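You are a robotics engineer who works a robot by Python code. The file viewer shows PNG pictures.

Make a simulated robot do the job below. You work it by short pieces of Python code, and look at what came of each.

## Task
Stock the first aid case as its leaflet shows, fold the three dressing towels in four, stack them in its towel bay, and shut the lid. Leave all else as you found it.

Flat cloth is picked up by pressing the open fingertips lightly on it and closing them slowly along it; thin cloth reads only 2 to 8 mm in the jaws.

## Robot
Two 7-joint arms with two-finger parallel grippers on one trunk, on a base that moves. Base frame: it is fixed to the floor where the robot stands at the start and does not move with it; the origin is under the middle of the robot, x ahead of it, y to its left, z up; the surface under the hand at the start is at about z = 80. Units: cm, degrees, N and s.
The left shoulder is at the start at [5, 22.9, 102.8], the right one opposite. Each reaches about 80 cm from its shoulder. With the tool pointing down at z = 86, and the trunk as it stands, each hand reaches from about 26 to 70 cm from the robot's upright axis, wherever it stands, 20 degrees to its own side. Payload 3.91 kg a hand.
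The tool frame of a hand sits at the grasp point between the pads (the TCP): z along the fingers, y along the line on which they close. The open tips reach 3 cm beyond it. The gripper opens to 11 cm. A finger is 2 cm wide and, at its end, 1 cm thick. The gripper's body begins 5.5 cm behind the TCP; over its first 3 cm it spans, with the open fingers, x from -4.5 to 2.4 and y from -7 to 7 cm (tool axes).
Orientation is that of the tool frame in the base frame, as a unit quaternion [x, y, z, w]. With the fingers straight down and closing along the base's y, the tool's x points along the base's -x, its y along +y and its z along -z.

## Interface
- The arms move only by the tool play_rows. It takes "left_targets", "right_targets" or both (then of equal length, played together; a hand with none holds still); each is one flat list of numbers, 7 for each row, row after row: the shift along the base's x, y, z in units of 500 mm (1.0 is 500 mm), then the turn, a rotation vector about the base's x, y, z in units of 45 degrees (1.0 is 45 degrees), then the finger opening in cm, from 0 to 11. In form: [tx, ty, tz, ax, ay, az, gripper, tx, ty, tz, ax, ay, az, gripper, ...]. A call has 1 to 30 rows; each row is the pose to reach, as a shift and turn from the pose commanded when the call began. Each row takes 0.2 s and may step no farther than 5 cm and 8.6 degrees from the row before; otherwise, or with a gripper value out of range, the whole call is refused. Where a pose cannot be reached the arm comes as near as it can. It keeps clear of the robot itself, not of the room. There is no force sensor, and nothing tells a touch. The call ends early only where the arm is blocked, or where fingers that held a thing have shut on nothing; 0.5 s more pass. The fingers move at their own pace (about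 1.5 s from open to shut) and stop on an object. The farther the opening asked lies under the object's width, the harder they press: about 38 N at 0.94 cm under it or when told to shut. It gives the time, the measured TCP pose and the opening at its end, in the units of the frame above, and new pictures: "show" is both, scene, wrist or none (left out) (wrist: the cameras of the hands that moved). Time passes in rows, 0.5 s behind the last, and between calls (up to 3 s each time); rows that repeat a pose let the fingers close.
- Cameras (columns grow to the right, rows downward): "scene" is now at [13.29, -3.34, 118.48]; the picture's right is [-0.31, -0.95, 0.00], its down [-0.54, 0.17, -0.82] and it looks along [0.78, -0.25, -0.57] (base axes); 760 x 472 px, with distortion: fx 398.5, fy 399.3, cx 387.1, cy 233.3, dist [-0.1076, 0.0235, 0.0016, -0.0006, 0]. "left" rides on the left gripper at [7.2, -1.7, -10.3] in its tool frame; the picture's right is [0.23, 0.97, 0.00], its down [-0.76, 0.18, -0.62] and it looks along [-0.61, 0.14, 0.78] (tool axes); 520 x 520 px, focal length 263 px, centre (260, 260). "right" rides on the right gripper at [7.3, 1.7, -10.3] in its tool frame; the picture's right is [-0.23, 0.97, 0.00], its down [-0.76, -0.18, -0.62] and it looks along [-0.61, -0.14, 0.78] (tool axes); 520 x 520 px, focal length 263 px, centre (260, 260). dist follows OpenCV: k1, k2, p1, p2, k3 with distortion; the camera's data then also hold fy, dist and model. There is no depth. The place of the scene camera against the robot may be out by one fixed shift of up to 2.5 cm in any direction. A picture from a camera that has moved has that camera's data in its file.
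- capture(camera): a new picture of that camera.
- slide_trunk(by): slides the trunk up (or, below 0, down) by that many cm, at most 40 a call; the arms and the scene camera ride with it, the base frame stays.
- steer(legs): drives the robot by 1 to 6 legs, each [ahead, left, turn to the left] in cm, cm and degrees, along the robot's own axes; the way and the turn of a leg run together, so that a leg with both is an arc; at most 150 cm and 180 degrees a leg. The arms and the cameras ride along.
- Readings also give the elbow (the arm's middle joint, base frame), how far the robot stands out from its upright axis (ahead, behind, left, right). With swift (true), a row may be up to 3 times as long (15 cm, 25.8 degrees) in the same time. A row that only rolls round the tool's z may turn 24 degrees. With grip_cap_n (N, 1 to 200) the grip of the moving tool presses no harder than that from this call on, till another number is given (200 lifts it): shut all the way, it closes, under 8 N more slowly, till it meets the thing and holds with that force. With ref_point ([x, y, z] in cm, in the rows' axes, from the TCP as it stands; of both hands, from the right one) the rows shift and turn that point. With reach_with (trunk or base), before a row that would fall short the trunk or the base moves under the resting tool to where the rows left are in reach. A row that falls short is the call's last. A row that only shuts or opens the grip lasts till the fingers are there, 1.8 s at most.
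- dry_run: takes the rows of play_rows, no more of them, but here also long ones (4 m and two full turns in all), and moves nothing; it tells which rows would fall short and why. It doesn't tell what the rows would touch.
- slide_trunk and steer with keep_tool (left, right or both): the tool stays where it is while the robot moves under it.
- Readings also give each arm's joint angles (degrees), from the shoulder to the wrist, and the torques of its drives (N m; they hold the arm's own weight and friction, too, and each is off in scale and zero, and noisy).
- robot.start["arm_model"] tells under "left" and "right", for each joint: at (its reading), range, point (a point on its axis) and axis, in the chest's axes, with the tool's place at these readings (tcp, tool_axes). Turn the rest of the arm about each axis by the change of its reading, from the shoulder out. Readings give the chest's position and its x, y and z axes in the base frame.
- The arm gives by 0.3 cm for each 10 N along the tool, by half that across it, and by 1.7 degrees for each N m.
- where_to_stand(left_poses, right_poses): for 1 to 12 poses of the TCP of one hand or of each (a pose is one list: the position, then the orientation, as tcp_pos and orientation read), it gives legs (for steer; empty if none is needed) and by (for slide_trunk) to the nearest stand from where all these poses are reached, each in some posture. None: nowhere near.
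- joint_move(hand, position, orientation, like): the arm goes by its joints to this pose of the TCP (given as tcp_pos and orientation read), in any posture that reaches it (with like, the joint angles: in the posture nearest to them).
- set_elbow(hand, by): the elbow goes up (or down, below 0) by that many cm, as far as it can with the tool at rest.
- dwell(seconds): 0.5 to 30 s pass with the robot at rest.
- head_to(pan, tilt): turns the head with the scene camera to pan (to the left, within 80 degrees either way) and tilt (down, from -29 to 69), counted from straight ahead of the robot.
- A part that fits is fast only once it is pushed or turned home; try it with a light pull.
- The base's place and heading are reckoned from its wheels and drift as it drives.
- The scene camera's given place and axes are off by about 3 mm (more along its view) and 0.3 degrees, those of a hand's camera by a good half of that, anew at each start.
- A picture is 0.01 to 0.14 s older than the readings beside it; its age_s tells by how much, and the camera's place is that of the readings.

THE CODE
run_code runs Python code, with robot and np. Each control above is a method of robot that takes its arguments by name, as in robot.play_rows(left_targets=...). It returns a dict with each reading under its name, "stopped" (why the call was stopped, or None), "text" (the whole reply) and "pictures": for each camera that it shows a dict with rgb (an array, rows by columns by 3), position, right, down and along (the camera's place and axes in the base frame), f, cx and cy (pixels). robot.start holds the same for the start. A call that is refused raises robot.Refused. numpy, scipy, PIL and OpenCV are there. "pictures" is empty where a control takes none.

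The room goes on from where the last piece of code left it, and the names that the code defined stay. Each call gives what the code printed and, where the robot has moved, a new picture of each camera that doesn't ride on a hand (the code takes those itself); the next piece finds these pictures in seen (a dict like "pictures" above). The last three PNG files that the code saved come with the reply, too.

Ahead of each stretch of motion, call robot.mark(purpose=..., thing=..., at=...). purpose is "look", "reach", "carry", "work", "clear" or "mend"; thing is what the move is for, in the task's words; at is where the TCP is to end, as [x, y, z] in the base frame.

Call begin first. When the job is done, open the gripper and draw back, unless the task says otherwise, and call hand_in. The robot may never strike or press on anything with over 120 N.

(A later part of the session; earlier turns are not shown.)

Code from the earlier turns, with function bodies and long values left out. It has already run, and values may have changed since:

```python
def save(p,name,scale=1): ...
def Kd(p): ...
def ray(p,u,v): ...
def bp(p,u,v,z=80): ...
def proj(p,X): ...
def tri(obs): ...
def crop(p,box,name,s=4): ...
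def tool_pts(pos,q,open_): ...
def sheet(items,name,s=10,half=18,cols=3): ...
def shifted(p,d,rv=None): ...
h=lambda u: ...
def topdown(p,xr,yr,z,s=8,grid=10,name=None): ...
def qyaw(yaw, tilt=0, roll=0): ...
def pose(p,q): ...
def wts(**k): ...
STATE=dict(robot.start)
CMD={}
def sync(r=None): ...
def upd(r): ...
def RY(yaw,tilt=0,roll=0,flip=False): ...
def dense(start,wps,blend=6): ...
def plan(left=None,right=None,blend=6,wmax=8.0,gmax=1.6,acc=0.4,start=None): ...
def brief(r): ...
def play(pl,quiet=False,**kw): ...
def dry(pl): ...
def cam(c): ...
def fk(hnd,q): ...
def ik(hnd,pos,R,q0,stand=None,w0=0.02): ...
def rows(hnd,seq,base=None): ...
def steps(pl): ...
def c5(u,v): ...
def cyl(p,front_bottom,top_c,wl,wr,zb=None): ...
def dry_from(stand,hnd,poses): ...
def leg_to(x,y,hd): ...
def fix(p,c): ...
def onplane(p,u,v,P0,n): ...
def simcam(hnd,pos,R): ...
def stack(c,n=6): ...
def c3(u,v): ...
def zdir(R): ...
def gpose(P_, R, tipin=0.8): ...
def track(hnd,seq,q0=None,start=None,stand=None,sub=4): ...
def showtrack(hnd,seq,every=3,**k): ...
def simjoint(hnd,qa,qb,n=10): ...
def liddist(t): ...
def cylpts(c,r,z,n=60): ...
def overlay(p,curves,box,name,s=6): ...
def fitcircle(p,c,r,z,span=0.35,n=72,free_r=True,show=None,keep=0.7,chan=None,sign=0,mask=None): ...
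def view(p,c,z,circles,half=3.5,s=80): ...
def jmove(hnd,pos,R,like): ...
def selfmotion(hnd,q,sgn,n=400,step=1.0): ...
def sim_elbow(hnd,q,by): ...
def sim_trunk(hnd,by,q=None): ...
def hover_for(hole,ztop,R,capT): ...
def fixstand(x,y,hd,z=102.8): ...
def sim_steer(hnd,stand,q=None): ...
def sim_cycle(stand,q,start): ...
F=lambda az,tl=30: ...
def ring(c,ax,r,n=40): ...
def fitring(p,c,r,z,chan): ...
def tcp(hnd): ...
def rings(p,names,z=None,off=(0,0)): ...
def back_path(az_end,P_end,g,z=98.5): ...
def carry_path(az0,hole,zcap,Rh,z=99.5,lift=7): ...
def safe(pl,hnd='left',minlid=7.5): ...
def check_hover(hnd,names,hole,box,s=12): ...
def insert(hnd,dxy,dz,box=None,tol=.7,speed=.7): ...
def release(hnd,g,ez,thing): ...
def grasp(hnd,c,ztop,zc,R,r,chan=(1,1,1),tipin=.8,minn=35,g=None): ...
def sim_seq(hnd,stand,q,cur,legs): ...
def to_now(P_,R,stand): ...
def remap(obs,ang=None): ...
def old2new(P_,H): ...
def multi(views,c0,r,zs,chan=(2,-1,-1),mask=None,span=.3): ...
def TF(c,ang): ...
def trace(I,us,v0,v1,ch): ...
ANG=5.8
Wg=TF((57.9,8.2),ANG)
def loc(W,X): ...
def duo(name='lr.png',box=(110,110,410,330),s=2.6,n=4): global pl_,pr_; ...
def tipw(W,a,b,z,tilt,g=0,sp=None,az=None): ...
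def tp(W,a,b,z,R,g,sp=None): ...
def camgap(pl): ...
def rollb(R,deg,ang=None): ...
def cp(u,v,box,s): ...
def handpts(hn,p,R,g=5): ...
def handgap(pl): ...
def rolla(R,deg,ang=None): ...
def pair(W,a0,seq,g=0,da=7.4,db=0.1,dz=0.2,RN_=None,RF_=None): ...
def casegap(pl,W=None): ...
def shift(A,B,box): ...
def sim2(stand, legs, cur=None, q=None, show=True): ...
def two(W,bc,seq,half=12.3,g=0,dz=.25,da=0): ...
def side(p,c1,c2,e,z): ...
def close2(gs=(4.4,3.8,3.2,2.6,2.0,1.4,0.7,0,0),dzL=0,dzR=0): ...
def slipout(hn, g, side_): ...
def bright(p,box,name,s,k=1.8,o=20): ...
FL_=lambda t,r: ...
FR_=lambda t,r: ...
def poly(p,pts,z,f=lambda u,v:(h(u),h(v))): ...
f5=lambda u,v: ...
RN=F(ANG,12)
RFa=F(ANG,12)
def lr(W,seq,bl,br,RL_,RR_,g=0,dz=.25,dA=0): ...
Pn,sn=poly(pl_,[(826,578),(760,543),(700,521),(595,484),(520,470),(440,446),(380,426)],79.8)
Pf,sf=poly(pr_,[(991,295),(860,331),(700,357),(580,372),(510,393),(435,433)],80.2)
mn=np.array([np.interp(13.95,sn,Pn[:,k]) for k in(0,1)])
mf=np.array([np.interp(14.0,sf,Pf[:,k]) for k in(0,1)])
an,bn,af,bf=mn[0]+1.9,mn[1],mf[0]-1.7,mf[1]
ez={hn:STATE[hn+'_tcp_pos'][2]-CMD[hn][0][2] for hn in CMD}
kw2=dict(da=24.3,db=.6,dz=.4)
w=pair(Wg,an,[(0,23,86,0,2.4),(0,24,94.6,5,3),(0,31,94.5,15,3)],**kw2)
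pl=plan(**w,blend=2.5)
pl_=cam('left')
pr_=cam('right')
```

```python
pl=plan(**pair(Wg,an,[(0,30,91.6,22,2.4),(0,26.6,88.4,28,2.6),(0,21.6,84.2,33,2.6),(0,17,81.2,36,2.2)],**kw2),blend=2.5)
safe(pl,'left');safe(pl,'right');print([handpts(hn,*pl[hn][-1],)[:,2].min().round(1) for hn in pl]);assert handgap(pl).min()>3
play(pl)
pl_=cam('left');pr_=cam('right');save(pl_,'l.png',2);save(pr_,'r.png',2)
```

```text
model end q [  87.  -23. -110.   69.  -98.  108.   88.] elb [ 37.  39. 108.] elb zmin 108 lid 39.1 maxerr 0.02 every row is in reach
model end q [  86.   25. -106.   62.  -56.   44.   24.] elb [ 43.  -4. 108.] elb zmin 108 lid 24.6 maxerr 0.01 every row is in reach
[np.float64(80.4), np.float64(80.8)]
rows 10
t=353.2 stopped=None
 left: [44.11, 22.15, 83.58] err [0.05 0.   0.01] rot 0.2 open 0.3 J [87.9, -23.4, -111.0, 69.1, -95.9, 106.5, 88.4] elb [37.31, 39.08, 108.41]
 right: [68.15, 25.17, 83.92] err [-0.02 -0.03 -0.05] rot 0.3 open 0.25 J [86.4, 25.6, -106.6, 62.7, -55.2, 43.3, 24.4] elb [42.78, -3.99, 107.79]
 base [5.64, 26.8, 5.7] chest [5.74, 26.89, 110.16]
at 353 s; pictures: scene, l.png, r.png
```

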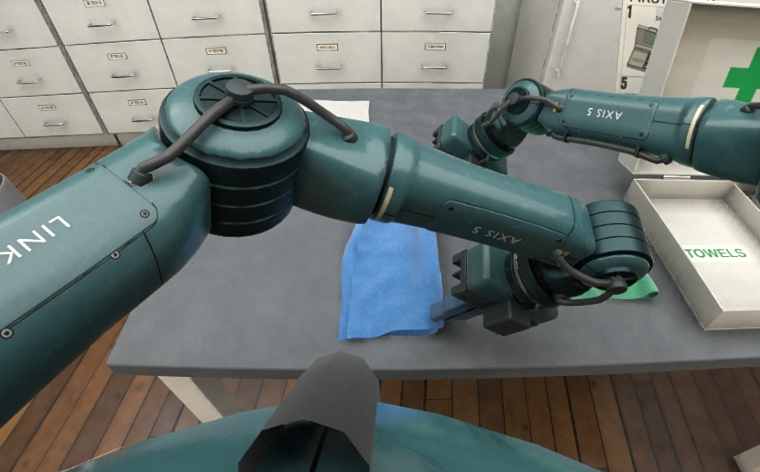

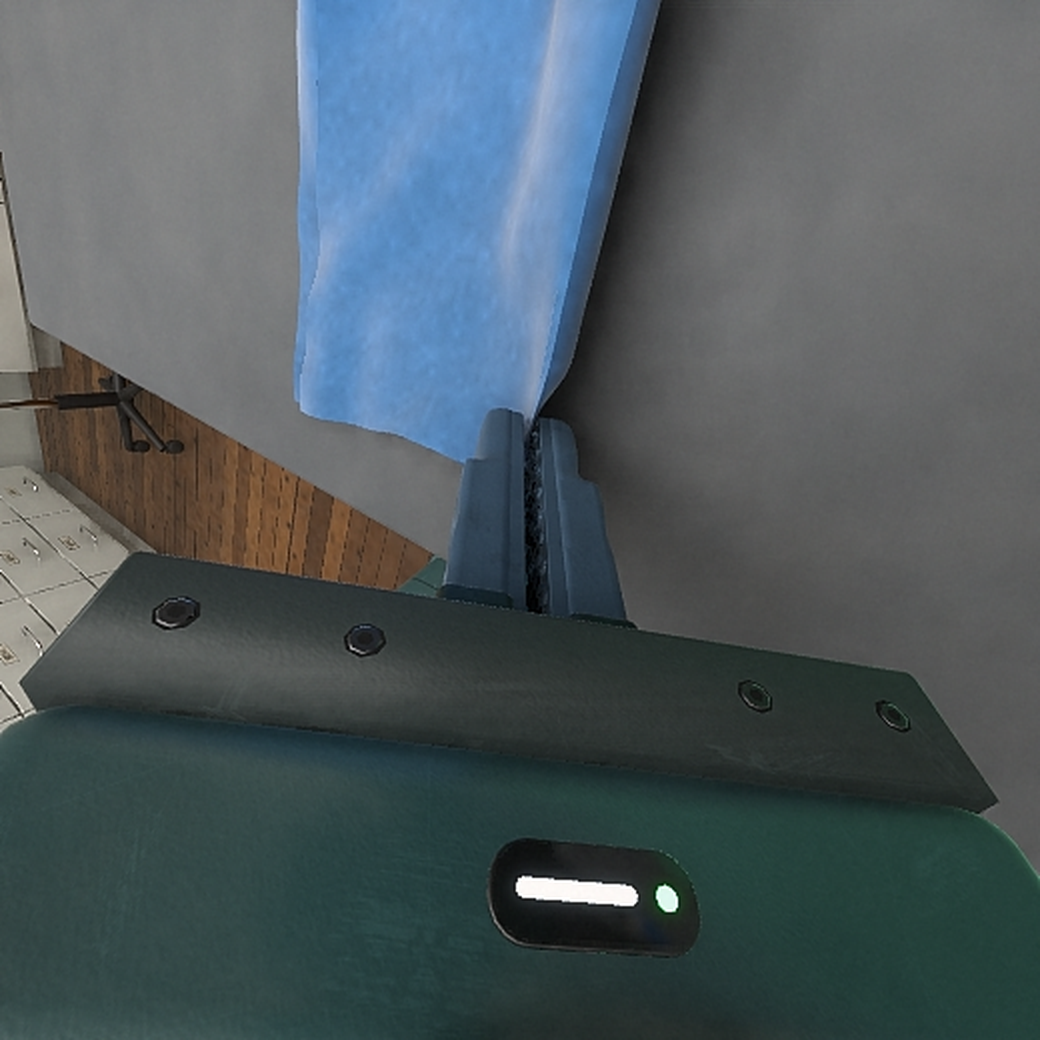

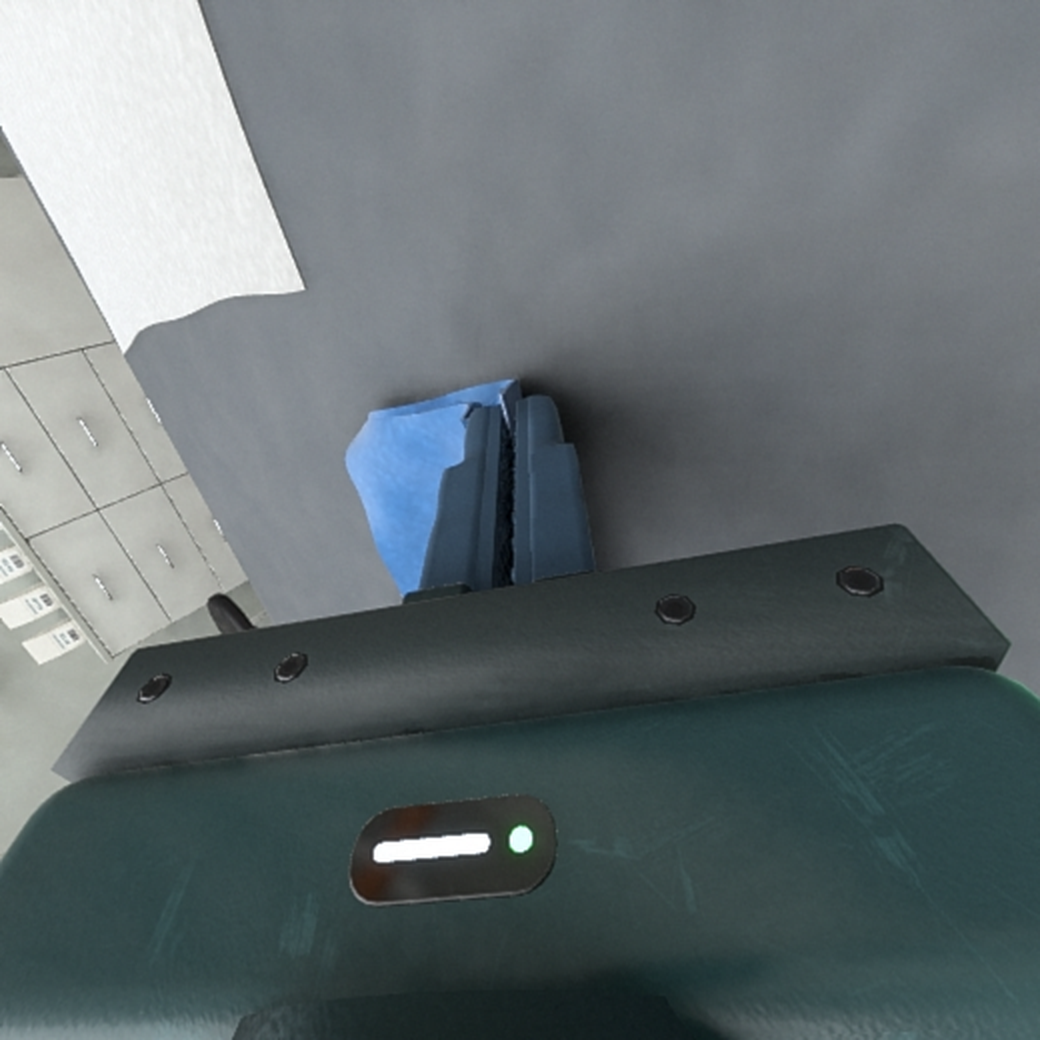

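```python
st={}
for hn in('left','right'):
    y=CMD[hn][1].apply([0,1,0]);st[hn]=slipout(hn,1.8,1 if y[2]<0 else -1)
RLi=F(ANG-90,28);RRi=F(ANG+90,24)
p2=plan(left=[tp(Wg,-12,15.3,85,rolla(RN,26),3,2.4),tp(Wg,-6,26,89,F(ANG-45,25),6.5),tp(Wg,0.3,28.5,85,RLi,8)],right=[tp(Wg,12.6,15.7,85.4,rolla(RFa,26),3,2.4),tp(Wg,8,13,89,F(ANG+50,18),6.5),tp(Wg,0.3,17,85.3,RRi,8)],start=st,blend=2.5)
pl={hn:[tuple(st[hn])]+p2[hn] for hn in st}
print(handgap(pl));safe(pl,'left');safe(pl,'right');assert handgap(pl).min()>3
robot.mark(purpose="reach", thing="blue dressing towel, short midline", at=list(pl['left'][-1][0]-[0,0,5]))
play(pl)
pl_=cam('left');pr_=cam('right');save(pl_,'l.png',2);save(pr_,'r.png',2);ps=stack('scene',2);bright(ps,(290,170,500,350),'c.png',5,1.4,10)
```

```text
[ 9.8  9.8  9.8  9.4  9.4  9.1  8.7  8.8  9.7 10.4 10.3 10.2  8.8  7.   6.   5.8  5.9]
model end q [ 85.  34. -93.  89. -77.  62. -40.] elb [ 33.  68. 108.] elb zmin 108 lid 39.4 maxerr 0.01 every row is in reach
model end q [  96.   33. -108.   90.  -68.   57.  -42.] elb [ 41.  -8. 112.] elb zmin 108 lid 25.0 maxerr 0.02 every row is in reach
rows 17
t=357.0 stopped=None
 left: [55.2, 37.98, 87.67] err [ 0.02 -0.01  0.02] rot 0.2 open 7.89 J [84.0, 33.5, -92.1, 88.5, -76.9, 61.9, -40.0] elb [33.39, 68.31, 107.51]
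 right: [56.55, 23.97, 88.03] err [-0.05  0.04 -0.01] rot 0.2 open 7.91 J [95.5, 33.8, -106.9, 89.8, -69.1, 57.1, -41.8] elb [41.31, -8.21, 112.4]
 base [5.64, 26.8, 5.7] chest [5.74, 26.87, 110.38]
at 357 s; pictures: scene, l.png, r.png, c.png
```

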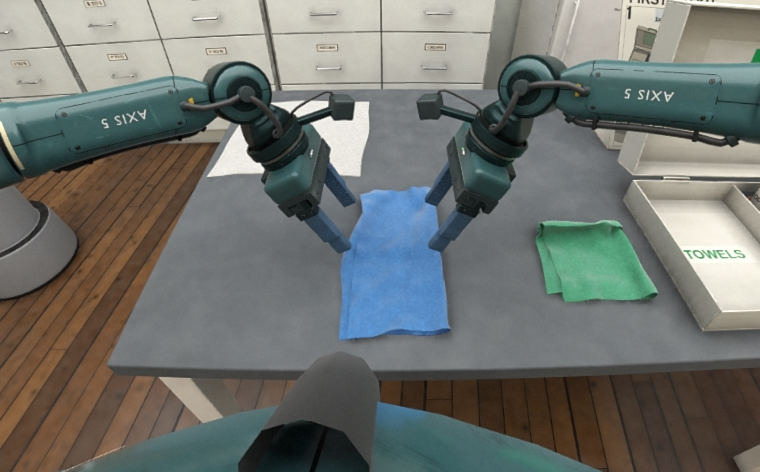

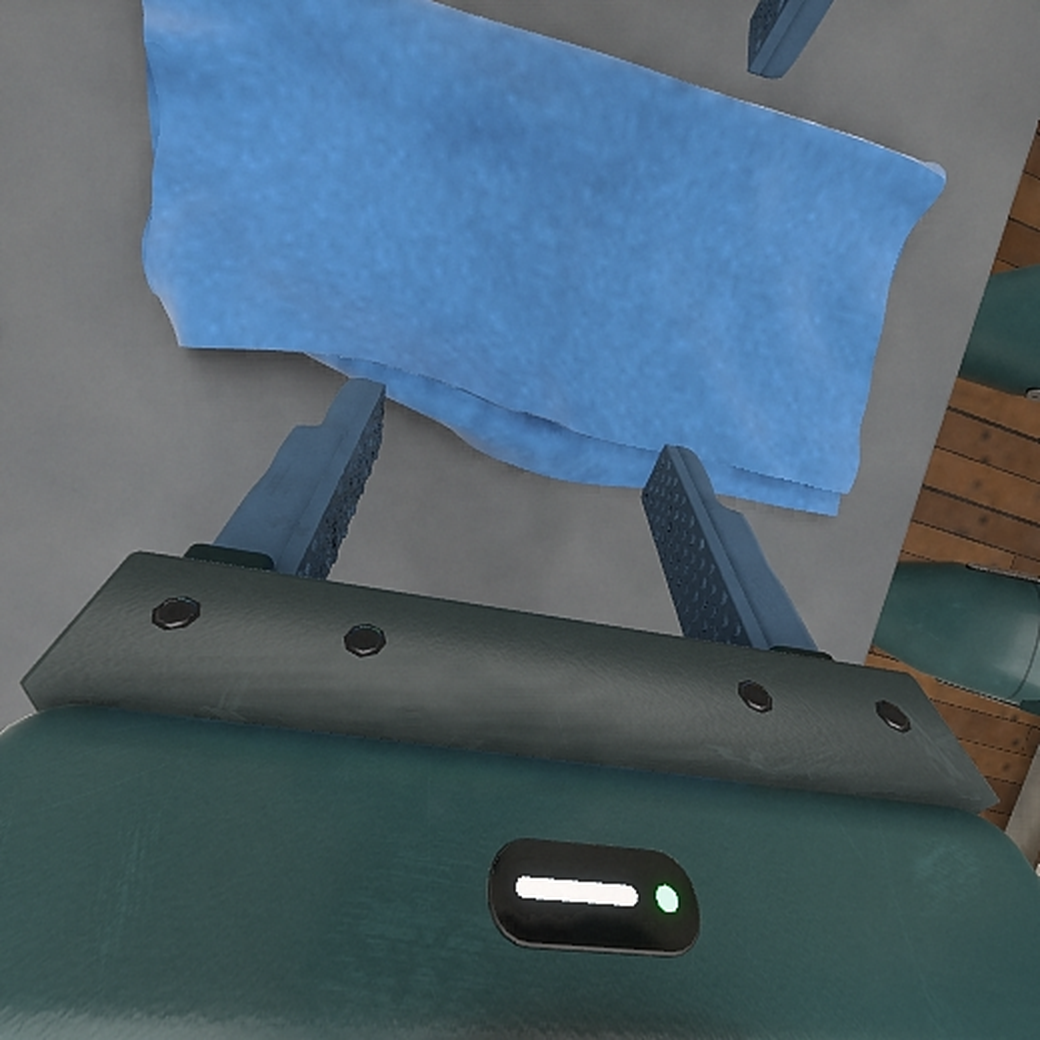

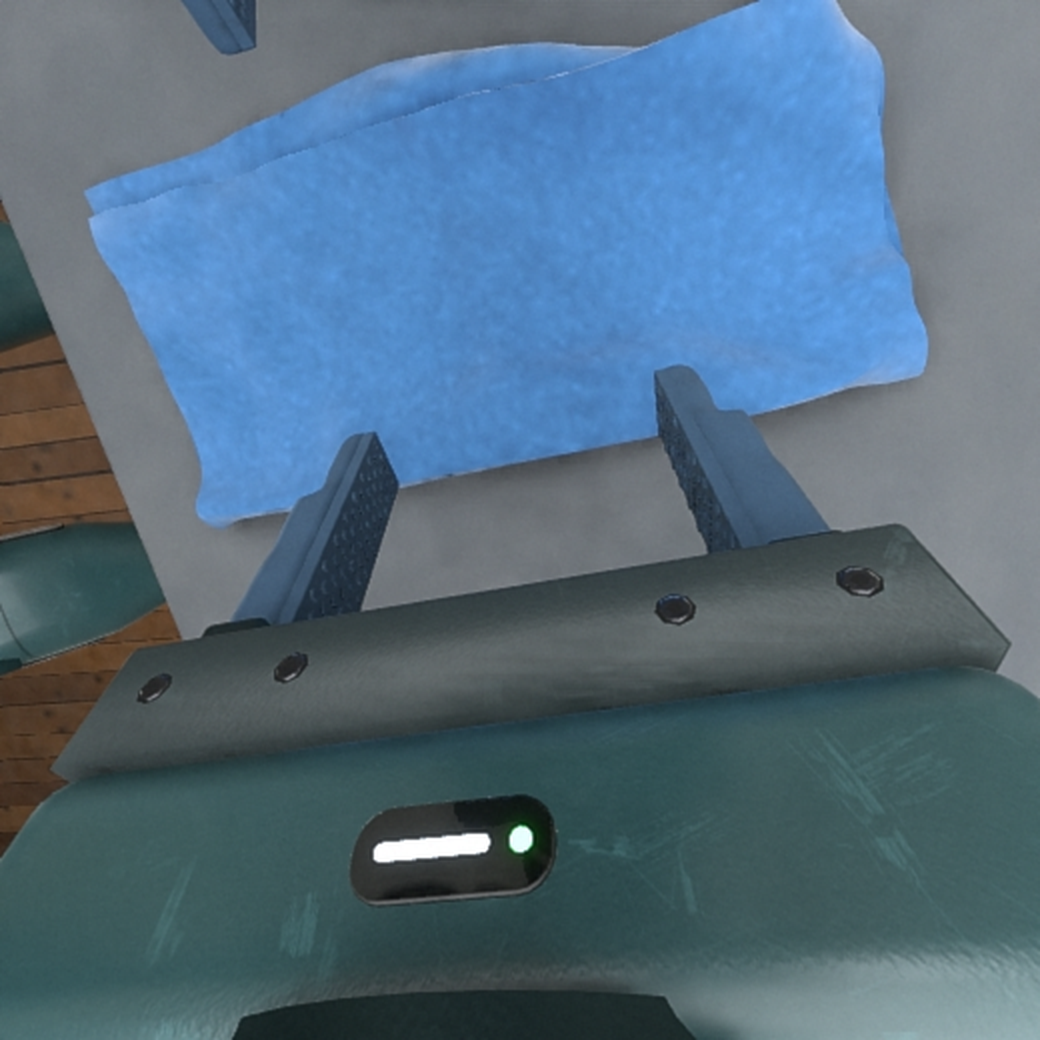

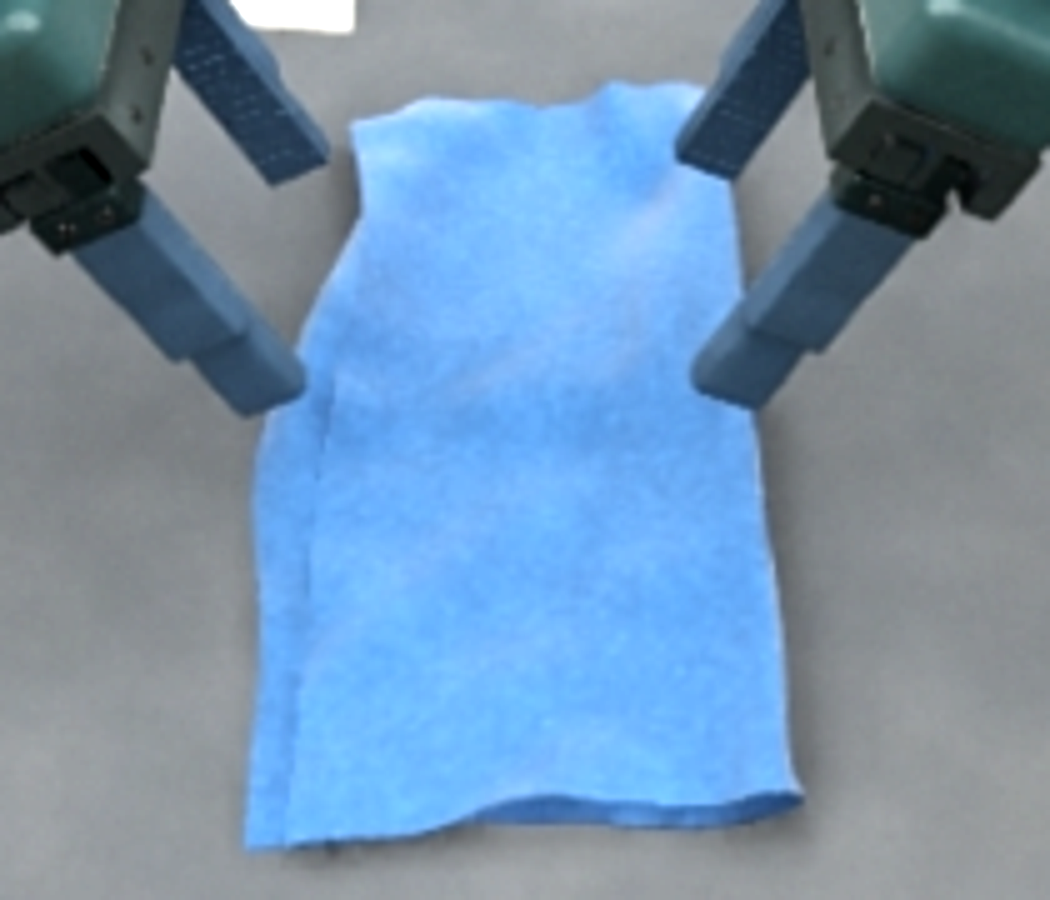

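```python
print('L top edge');poly(pl_,[(180,346),(400,369),(530,415),(660,451),(848,493)],80.0)
print('L low edge');poly(pl_,[(310,356),(430,417),(530,470),(640,489),(836,515)],79.8)
print('L ends');poly(pl_,[(143,262),(152,150),(868,400),(897,262)],80.0)
print('R spine');poly(pr_,[(215,527),(400,488),(550,459),(750,415),(925,372)],80.9)
print('R ends');poly(pr_,[(170,388),(125,295),(903,255),(883,140)],80.4)
```

```text
L top edge
   [12.1  27.51 80.  ] 0.0
   [ 4.68 26.69 80.  ] 7.5
   [-0.32 27.33 80.  ] 12.5
   [-5.67 27.64 80.  ] 17.9
   [-14.12  27.74  80.  ] 26.3
L low edge
   [ 7.88 26.9  79.8 ] 0.0
   [ 3.35 28.16 79.8 ] 4.7
   [-0.78 29.38 79.8 ] 9.0
   [-5.32 29.27 79.8 ] 13.5
   [-14.05  28.74  79.8 ] 22.3
L ends
   [13.48 25.06 80.  ] 0.0
   [13.47 21.6  80.  ] 3.5
   [-13.74  23.94  80.  ] 30.8
   [-13.18  18.72  80.  ] 36.0
R spine
   [-13.25  15.47  80.9 ] 0.0
   [-5.13 15.58 80.9 ] 8.1
   [ 0.83 15.57 80.9 ] 14.1
   [ 8.08 15.74 80.9 ] 21.3
   [13.83 16.02 80.9 ] 27.1
R ends
   [-13.43  21.17  80.4 ] 0.0
   [-13.89  24.78  80.4 ] 3.6
   [13.55 19.9  80.4 ] 31.5
   [13.07 23.41 80.4 ] 35.1
at 357 s; pictures: none, as the robot has not moved
```

```python
def close2(g0,step=.7,dzL=0,dzR=0,shL=None,shR=None):
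    gs=list(np.arange(g0-step,.45,-step))+[0,0];out={}
    for hn,dz,sh in(('left',dzL,shL),('right',dzR,shR)):
        p,R,_=CMD[hn];sh=np.zeros(3) if sh is None else sh;x=R.apply([1,0,0]);x[2]=0;x/=np.linalg.norm(x)
        out[hn]=[(p+[0,0,dz]+sh*min(1,(g0-g)/(g0-.3))+x*.012*(i+1)*(-1),R,g) for i,g in enumerate(gs)]
    return play(out)
RLi=F(ANG-90,32);RRi=F(ANG+90,29)
bl,br=24.5,17.9
pl=plan(left=[tp(Wg,-.15,bl,82.5,RLi,8,2.5),tp(Wg,-.15,bl,80.0,RLi,8,1.1)],right=[tp(Wg,.05,br,82.9,RRi,8,2.5),tp(Wg,.05,br,80.3,RRi,8,1.1)],blend=1.5)
print(handgap(pl));safe(pl,'left');safe(pl,'right');assert handgap(pl).min()>3
play(pl)
ez={hn:STATE[hn+'_tcp_pos'][2]-CMD[hn][0][2] for hn in CMD};print(ez)
assert min(ez.values())>0.12
robot.mark(purpose="work", thing="blue dressing towel, pinch the short midline", at=list(CMD['left'][0]))
close2(8,.75,dzL=ez['left']-.42,dzR=ez['right']-.42)
pl_=cam('left');pr_=cam('right');save(pl_,'l.png',2);save(pr_,'r.png',2)
```

```text
[5.4 4.5 3.9 3.7 3.7 3.7]
model end q [ 78.  29. -93.  85. -80.  54. -41.] elb [ 34.  66. 104.] elb zmin 104 lid 57.6 maxerr 0.01 every row is in reach
model end q [  88.   34. -107.   88.  -69.   50.  -47.] elb [ 41.  -8. 109.] elb zmin 109 lid 29.1 maxerr 0.01 every row is in reach
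rows 6
t=358.6 stopped=None
 left: [55.12, 34.16, 82.87] err [0.01 0.02 0.33] rot 0.2 open 7.89 J [77.6, 28.7, -92.8, 85.0, -79.5, 54.5, -40.9] elb [34.3, 66.08, 104.29]
 right: [56.23, 24.59, 83.23] err [-0.06  0.02  0.31] rot 0.3 open 7.91 J [88.7, 34.0, -107.7, 88.1, -68.9, 49.2, -46.5] elb [41.28, -8.3, 109.3]
 base [5.63, 26.8, 5.7] chest [5.63, 26.89, 110.49]
{'left': np.float64(0.32585571153072124), 'right': np.float64(0.3061408785818145)}
rows 12
t=377.1 stopped=None
 left: [55.12, 34.18, 82.87] err [ 0.02 -0.1   0.42] rot 0.8 open 0.55 J [77.2, 29.1, -92.6, 85.4, -79.7, 53.8, -40.7] elb [34.19, 66.29, 104.21]
 right: [56.2, 24.6, 83.24] err [-0.1   0.18  0.43] rot 0.5 open 0.69 J [88.4, 34.1, -107.3, 88.0, -68.7, 49.3, -47.2] elb [41.22, -8.3, 109.08]
 base [5.64, 26.8, 5.7] chest [5.63, 26.89, 110.47]
at 377 s; pictures: scene, l.png, r.png
```

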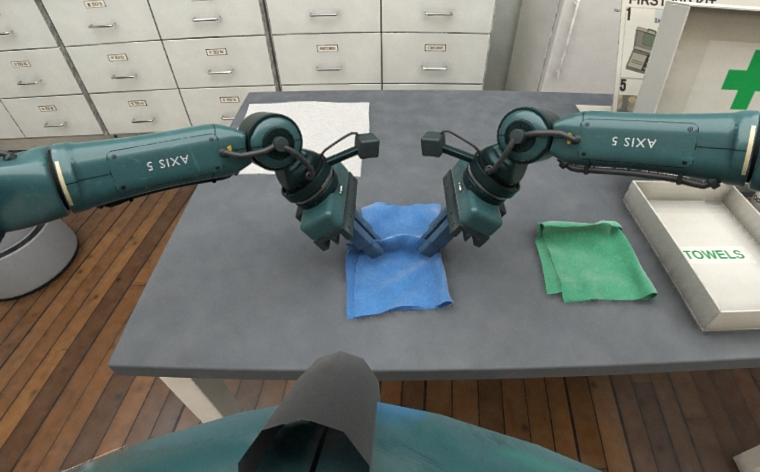

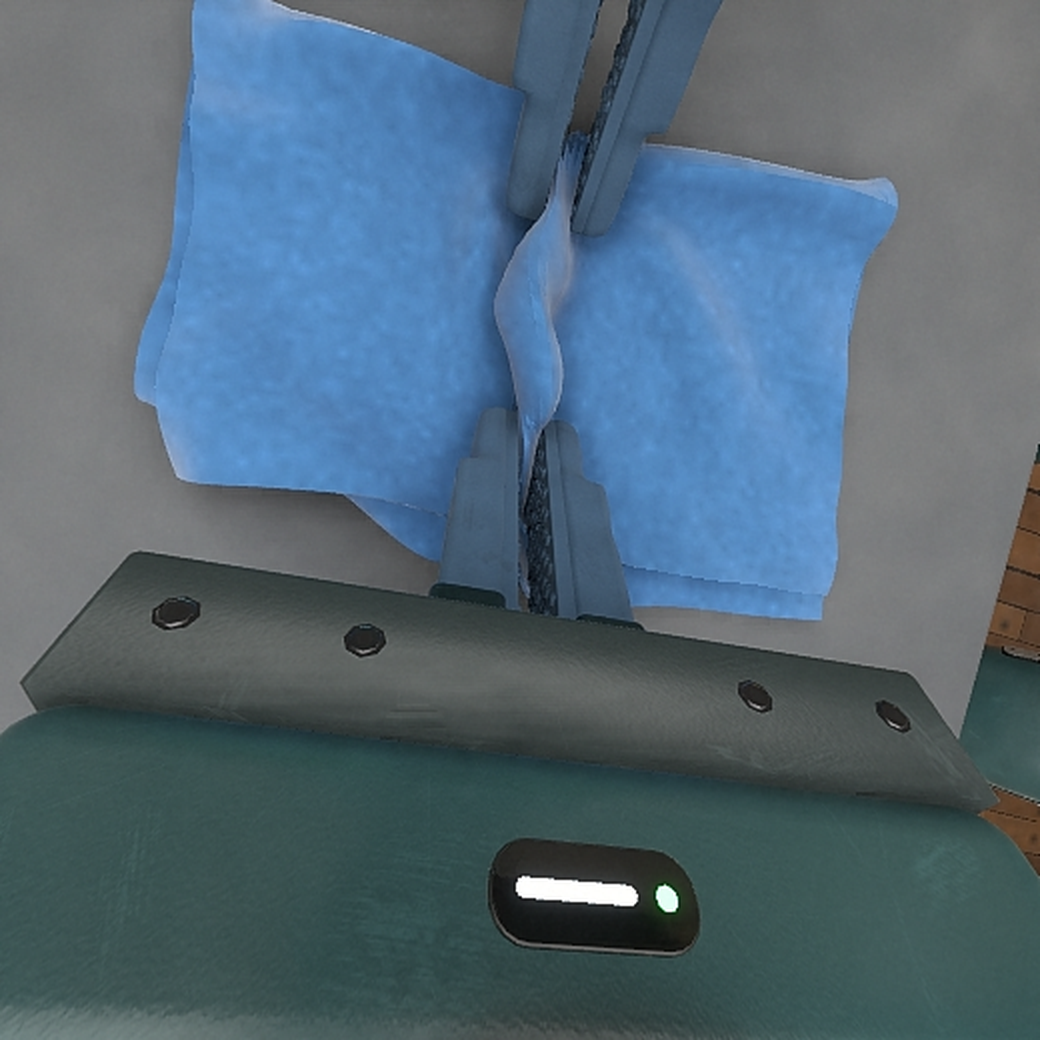

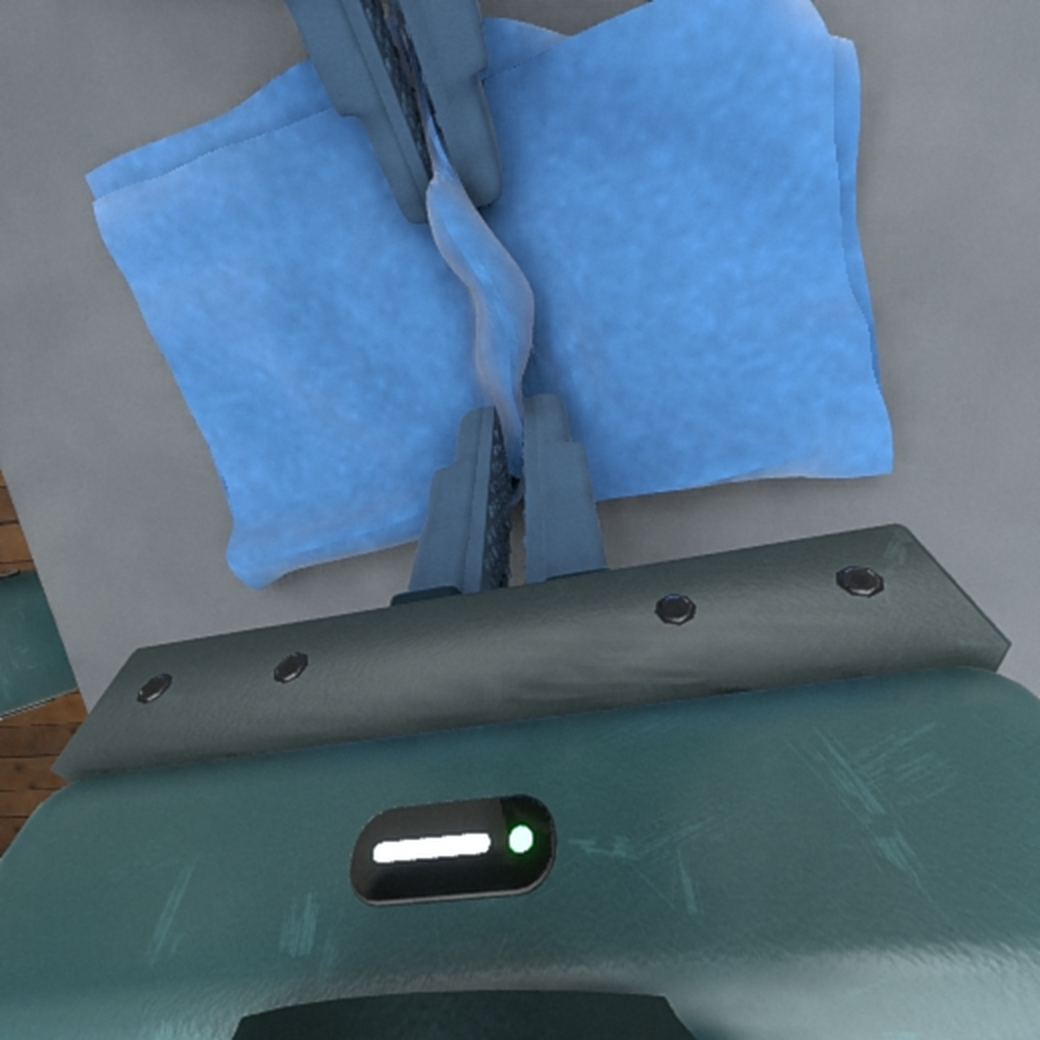

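```python
robot.mark(purpose="work", thing="blue dressing towel, second fold", at=list(Wg(-12,17,83.5)))
bl2,br2=bl+.3,br-.2
pl=plan(**lr(Wg,[(-.1,0,85,0,2.2)],bl2,br2,RLi,RRi,dz=.3,dA=.2))
play(pl)
pl_=cam('left');pr_=cam('right');save(pl_,'l.png',2);save(pr_,'r.png',2);ps=cam('scene');bright(ps,(310,170,490,330),'c.png',6,1.6,10)
```

```text
rows 4
t=378.3 stopped=None
 left: [55.13, 34.42, 87.56] err [-0.   -0.02  0.02] rot 0.4 open 0.48 J [81.7, 30.5, -90.5, 88.2, -77.7, 58.3, -37.9] elb [34.19, 66.9, 106.41]
 right: [56.3, 24.45, 87.95] err [-0.06  0.08  0.03] rot 0.3 open 0.6 J [93.2, 35.6, -105.2, 90.4, -67.2, 54.2, -44.6] elb [40.9, -9.0, 111.41]
 base [5.64, 26.8, 5.7] chest [5.75, 26.88, 110.46]
at 378 s; pictures: scene, l.png, r.png, c.png
```

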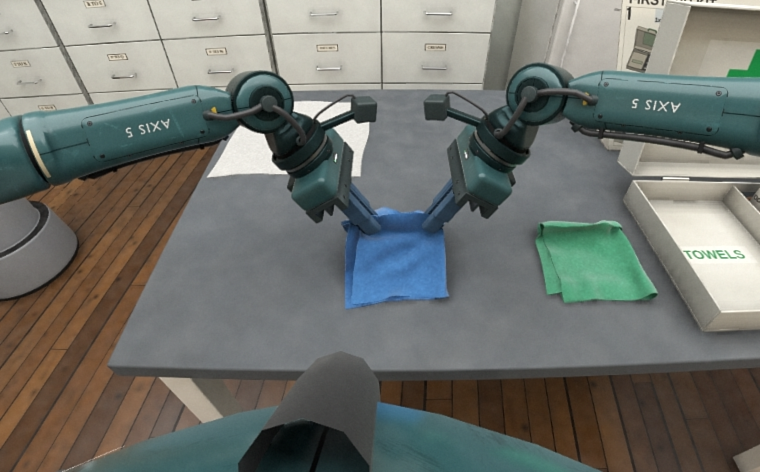

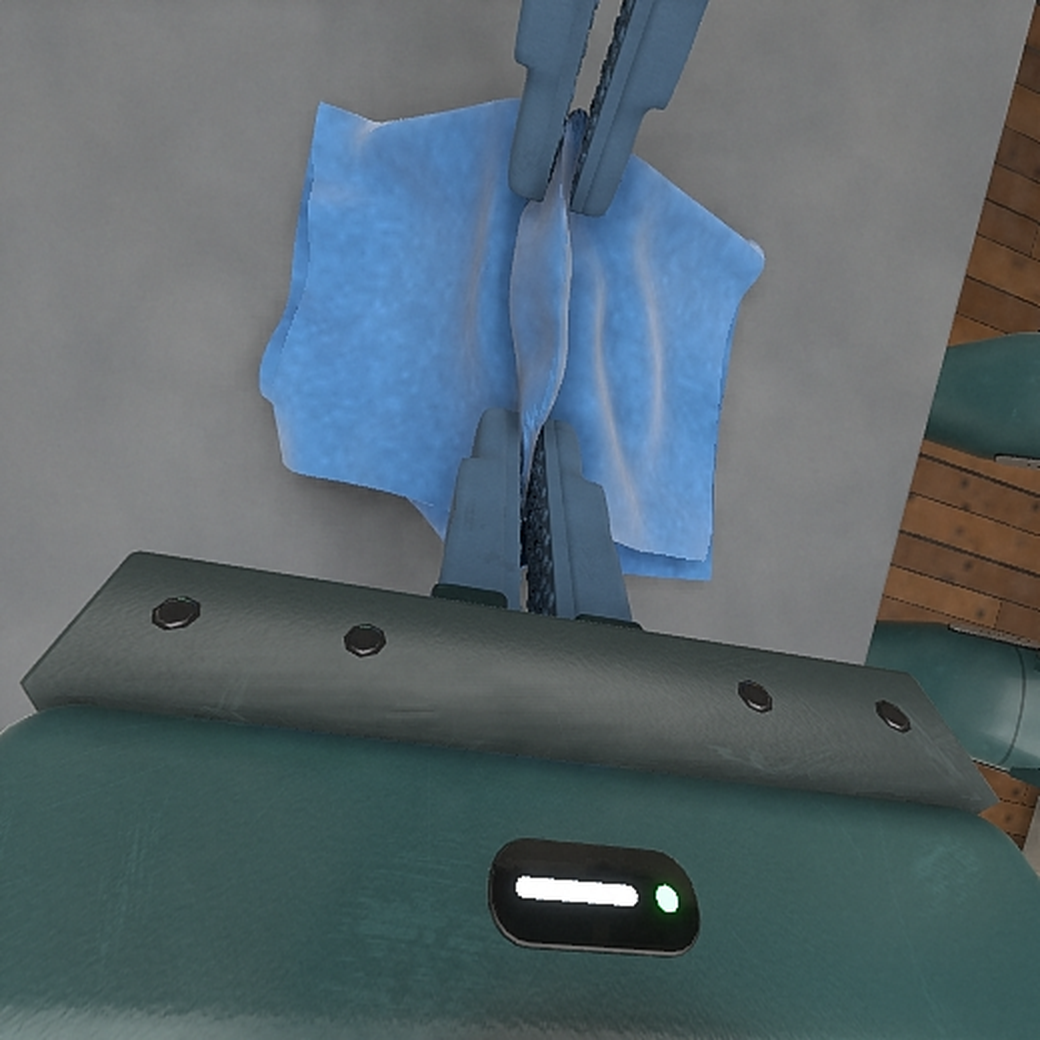

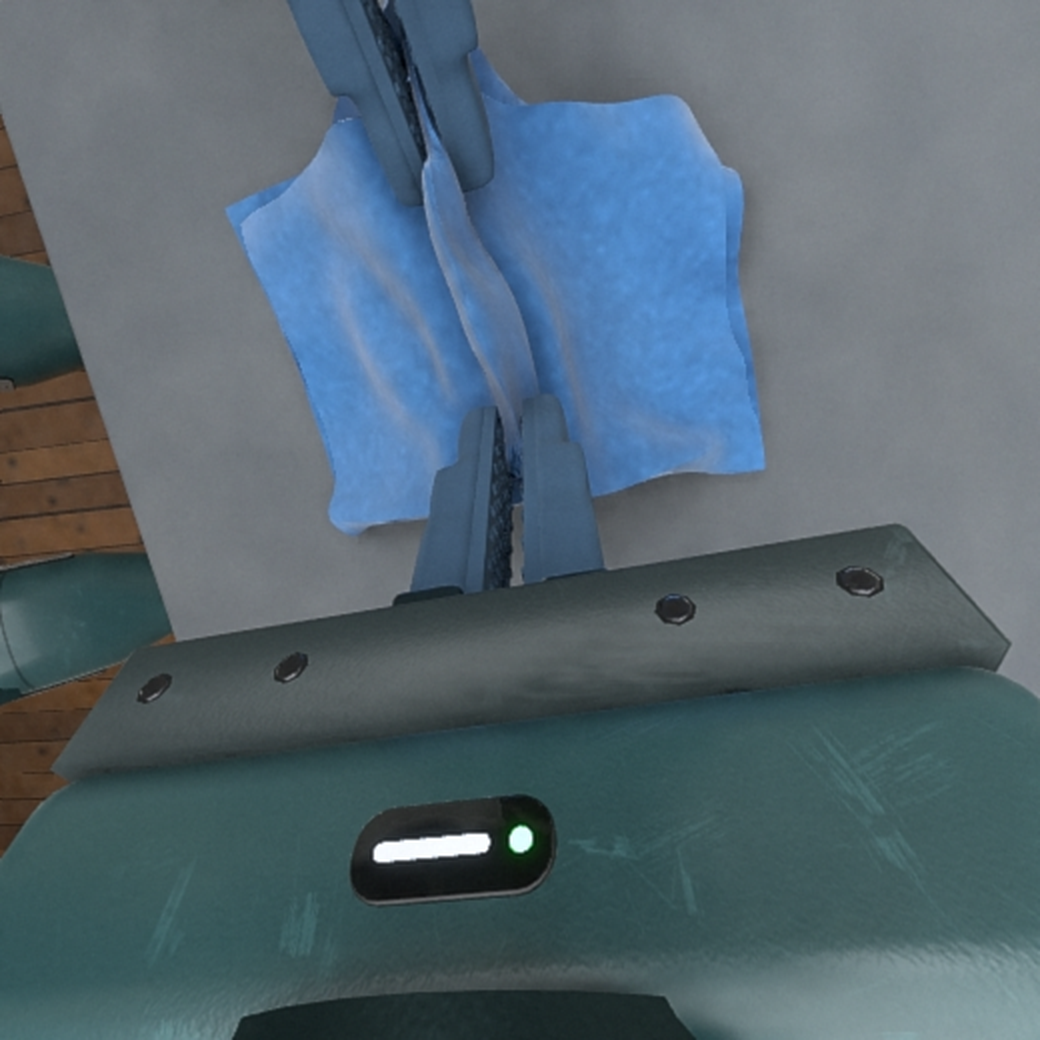

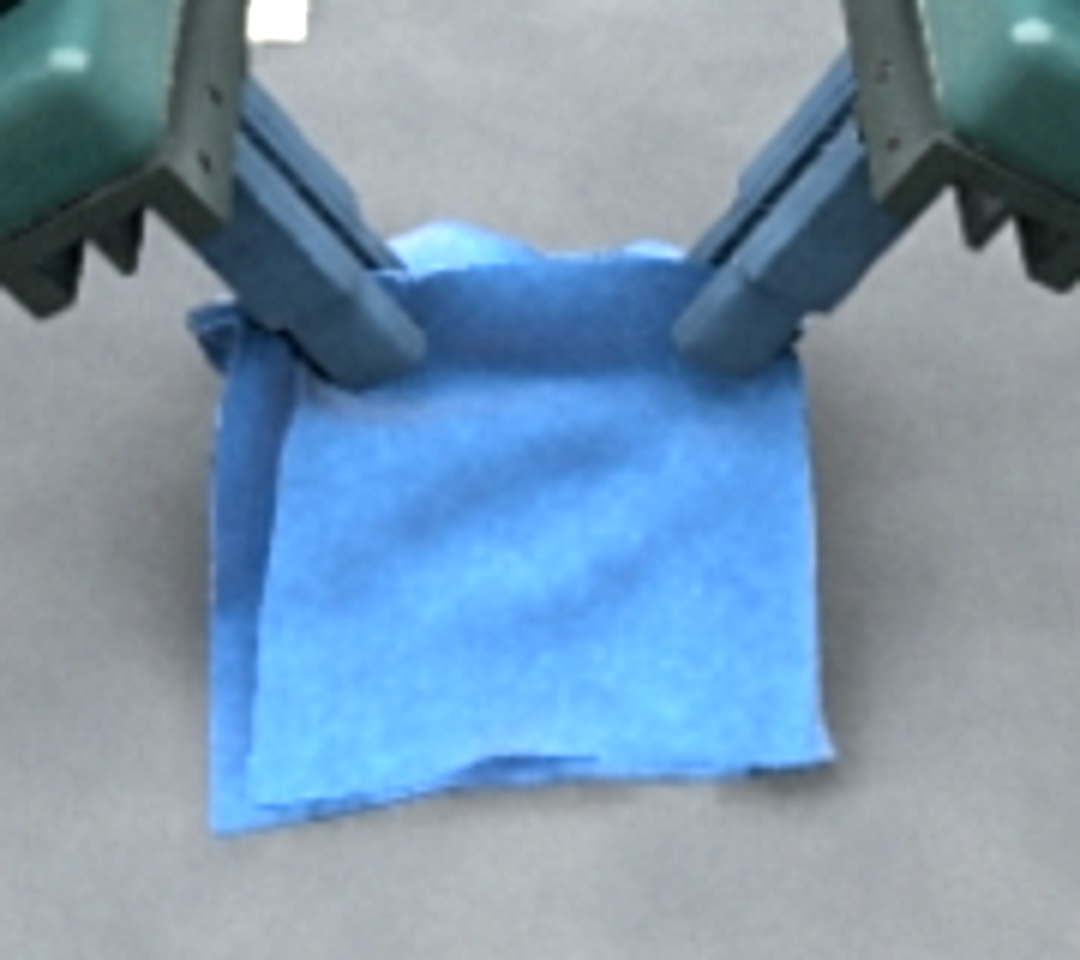

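```python
pl=plan(**lr(Wg,[(0.5,0,93,-3,3),(7,-8,93.4,-20,2.8)],bl2,br2,RLi,RRi,dz=.3,dA=.2),blend=3)
safe(pl,'left');safe(pl,'right');assert handgap(pl).min()>3
play(pl)
pl_=cam('left');pr_=cam('right');save(pl_,'l.png',2);save(pr_,'r.png',2);ps=cam('scene');bright(ps,(360,110,560,280),'c.png',6,1.7,10)
```

```text
model end q [ 91.  18. -90.  81. -90.  53. -32.] elb [ 38.  61. 111.] elb zmin 107 lid 50.7 maxerr 0.02 every row is in reach
model end q [ 100.   46. -102.   91.  -73.   52.  -56.] elb [ 38. -14. 114.] elb zmin 112 lid 25.0 maxerr 0.02 every row is in reach
rows 7
t=380.2 stopped=None
 left: [62.2, 27.05, 95.88] err [ 0.06 -0.07  0.09] rot 0.4 open 0.51 J [91.8, 17.3, -91.3, 79.9, -88.6, 52.3, -33.0] elb [37.59, 60.61, 111.2]
 right: [63.36, 17.07, 96.15] err [ 0.02  0.03 -0.02] rot 0.5 open 0.6 J [100.2, 46.6, -101.9, 90.9, -72.1, 51.8, -56.3] elb [37.59, -14.08, 113.9]
 base [5.64, 26.8, 5.7] chest [5.71, 26.89, 110.22]
at 381 s; pictures: scene, l.png, r.png, c.png
```

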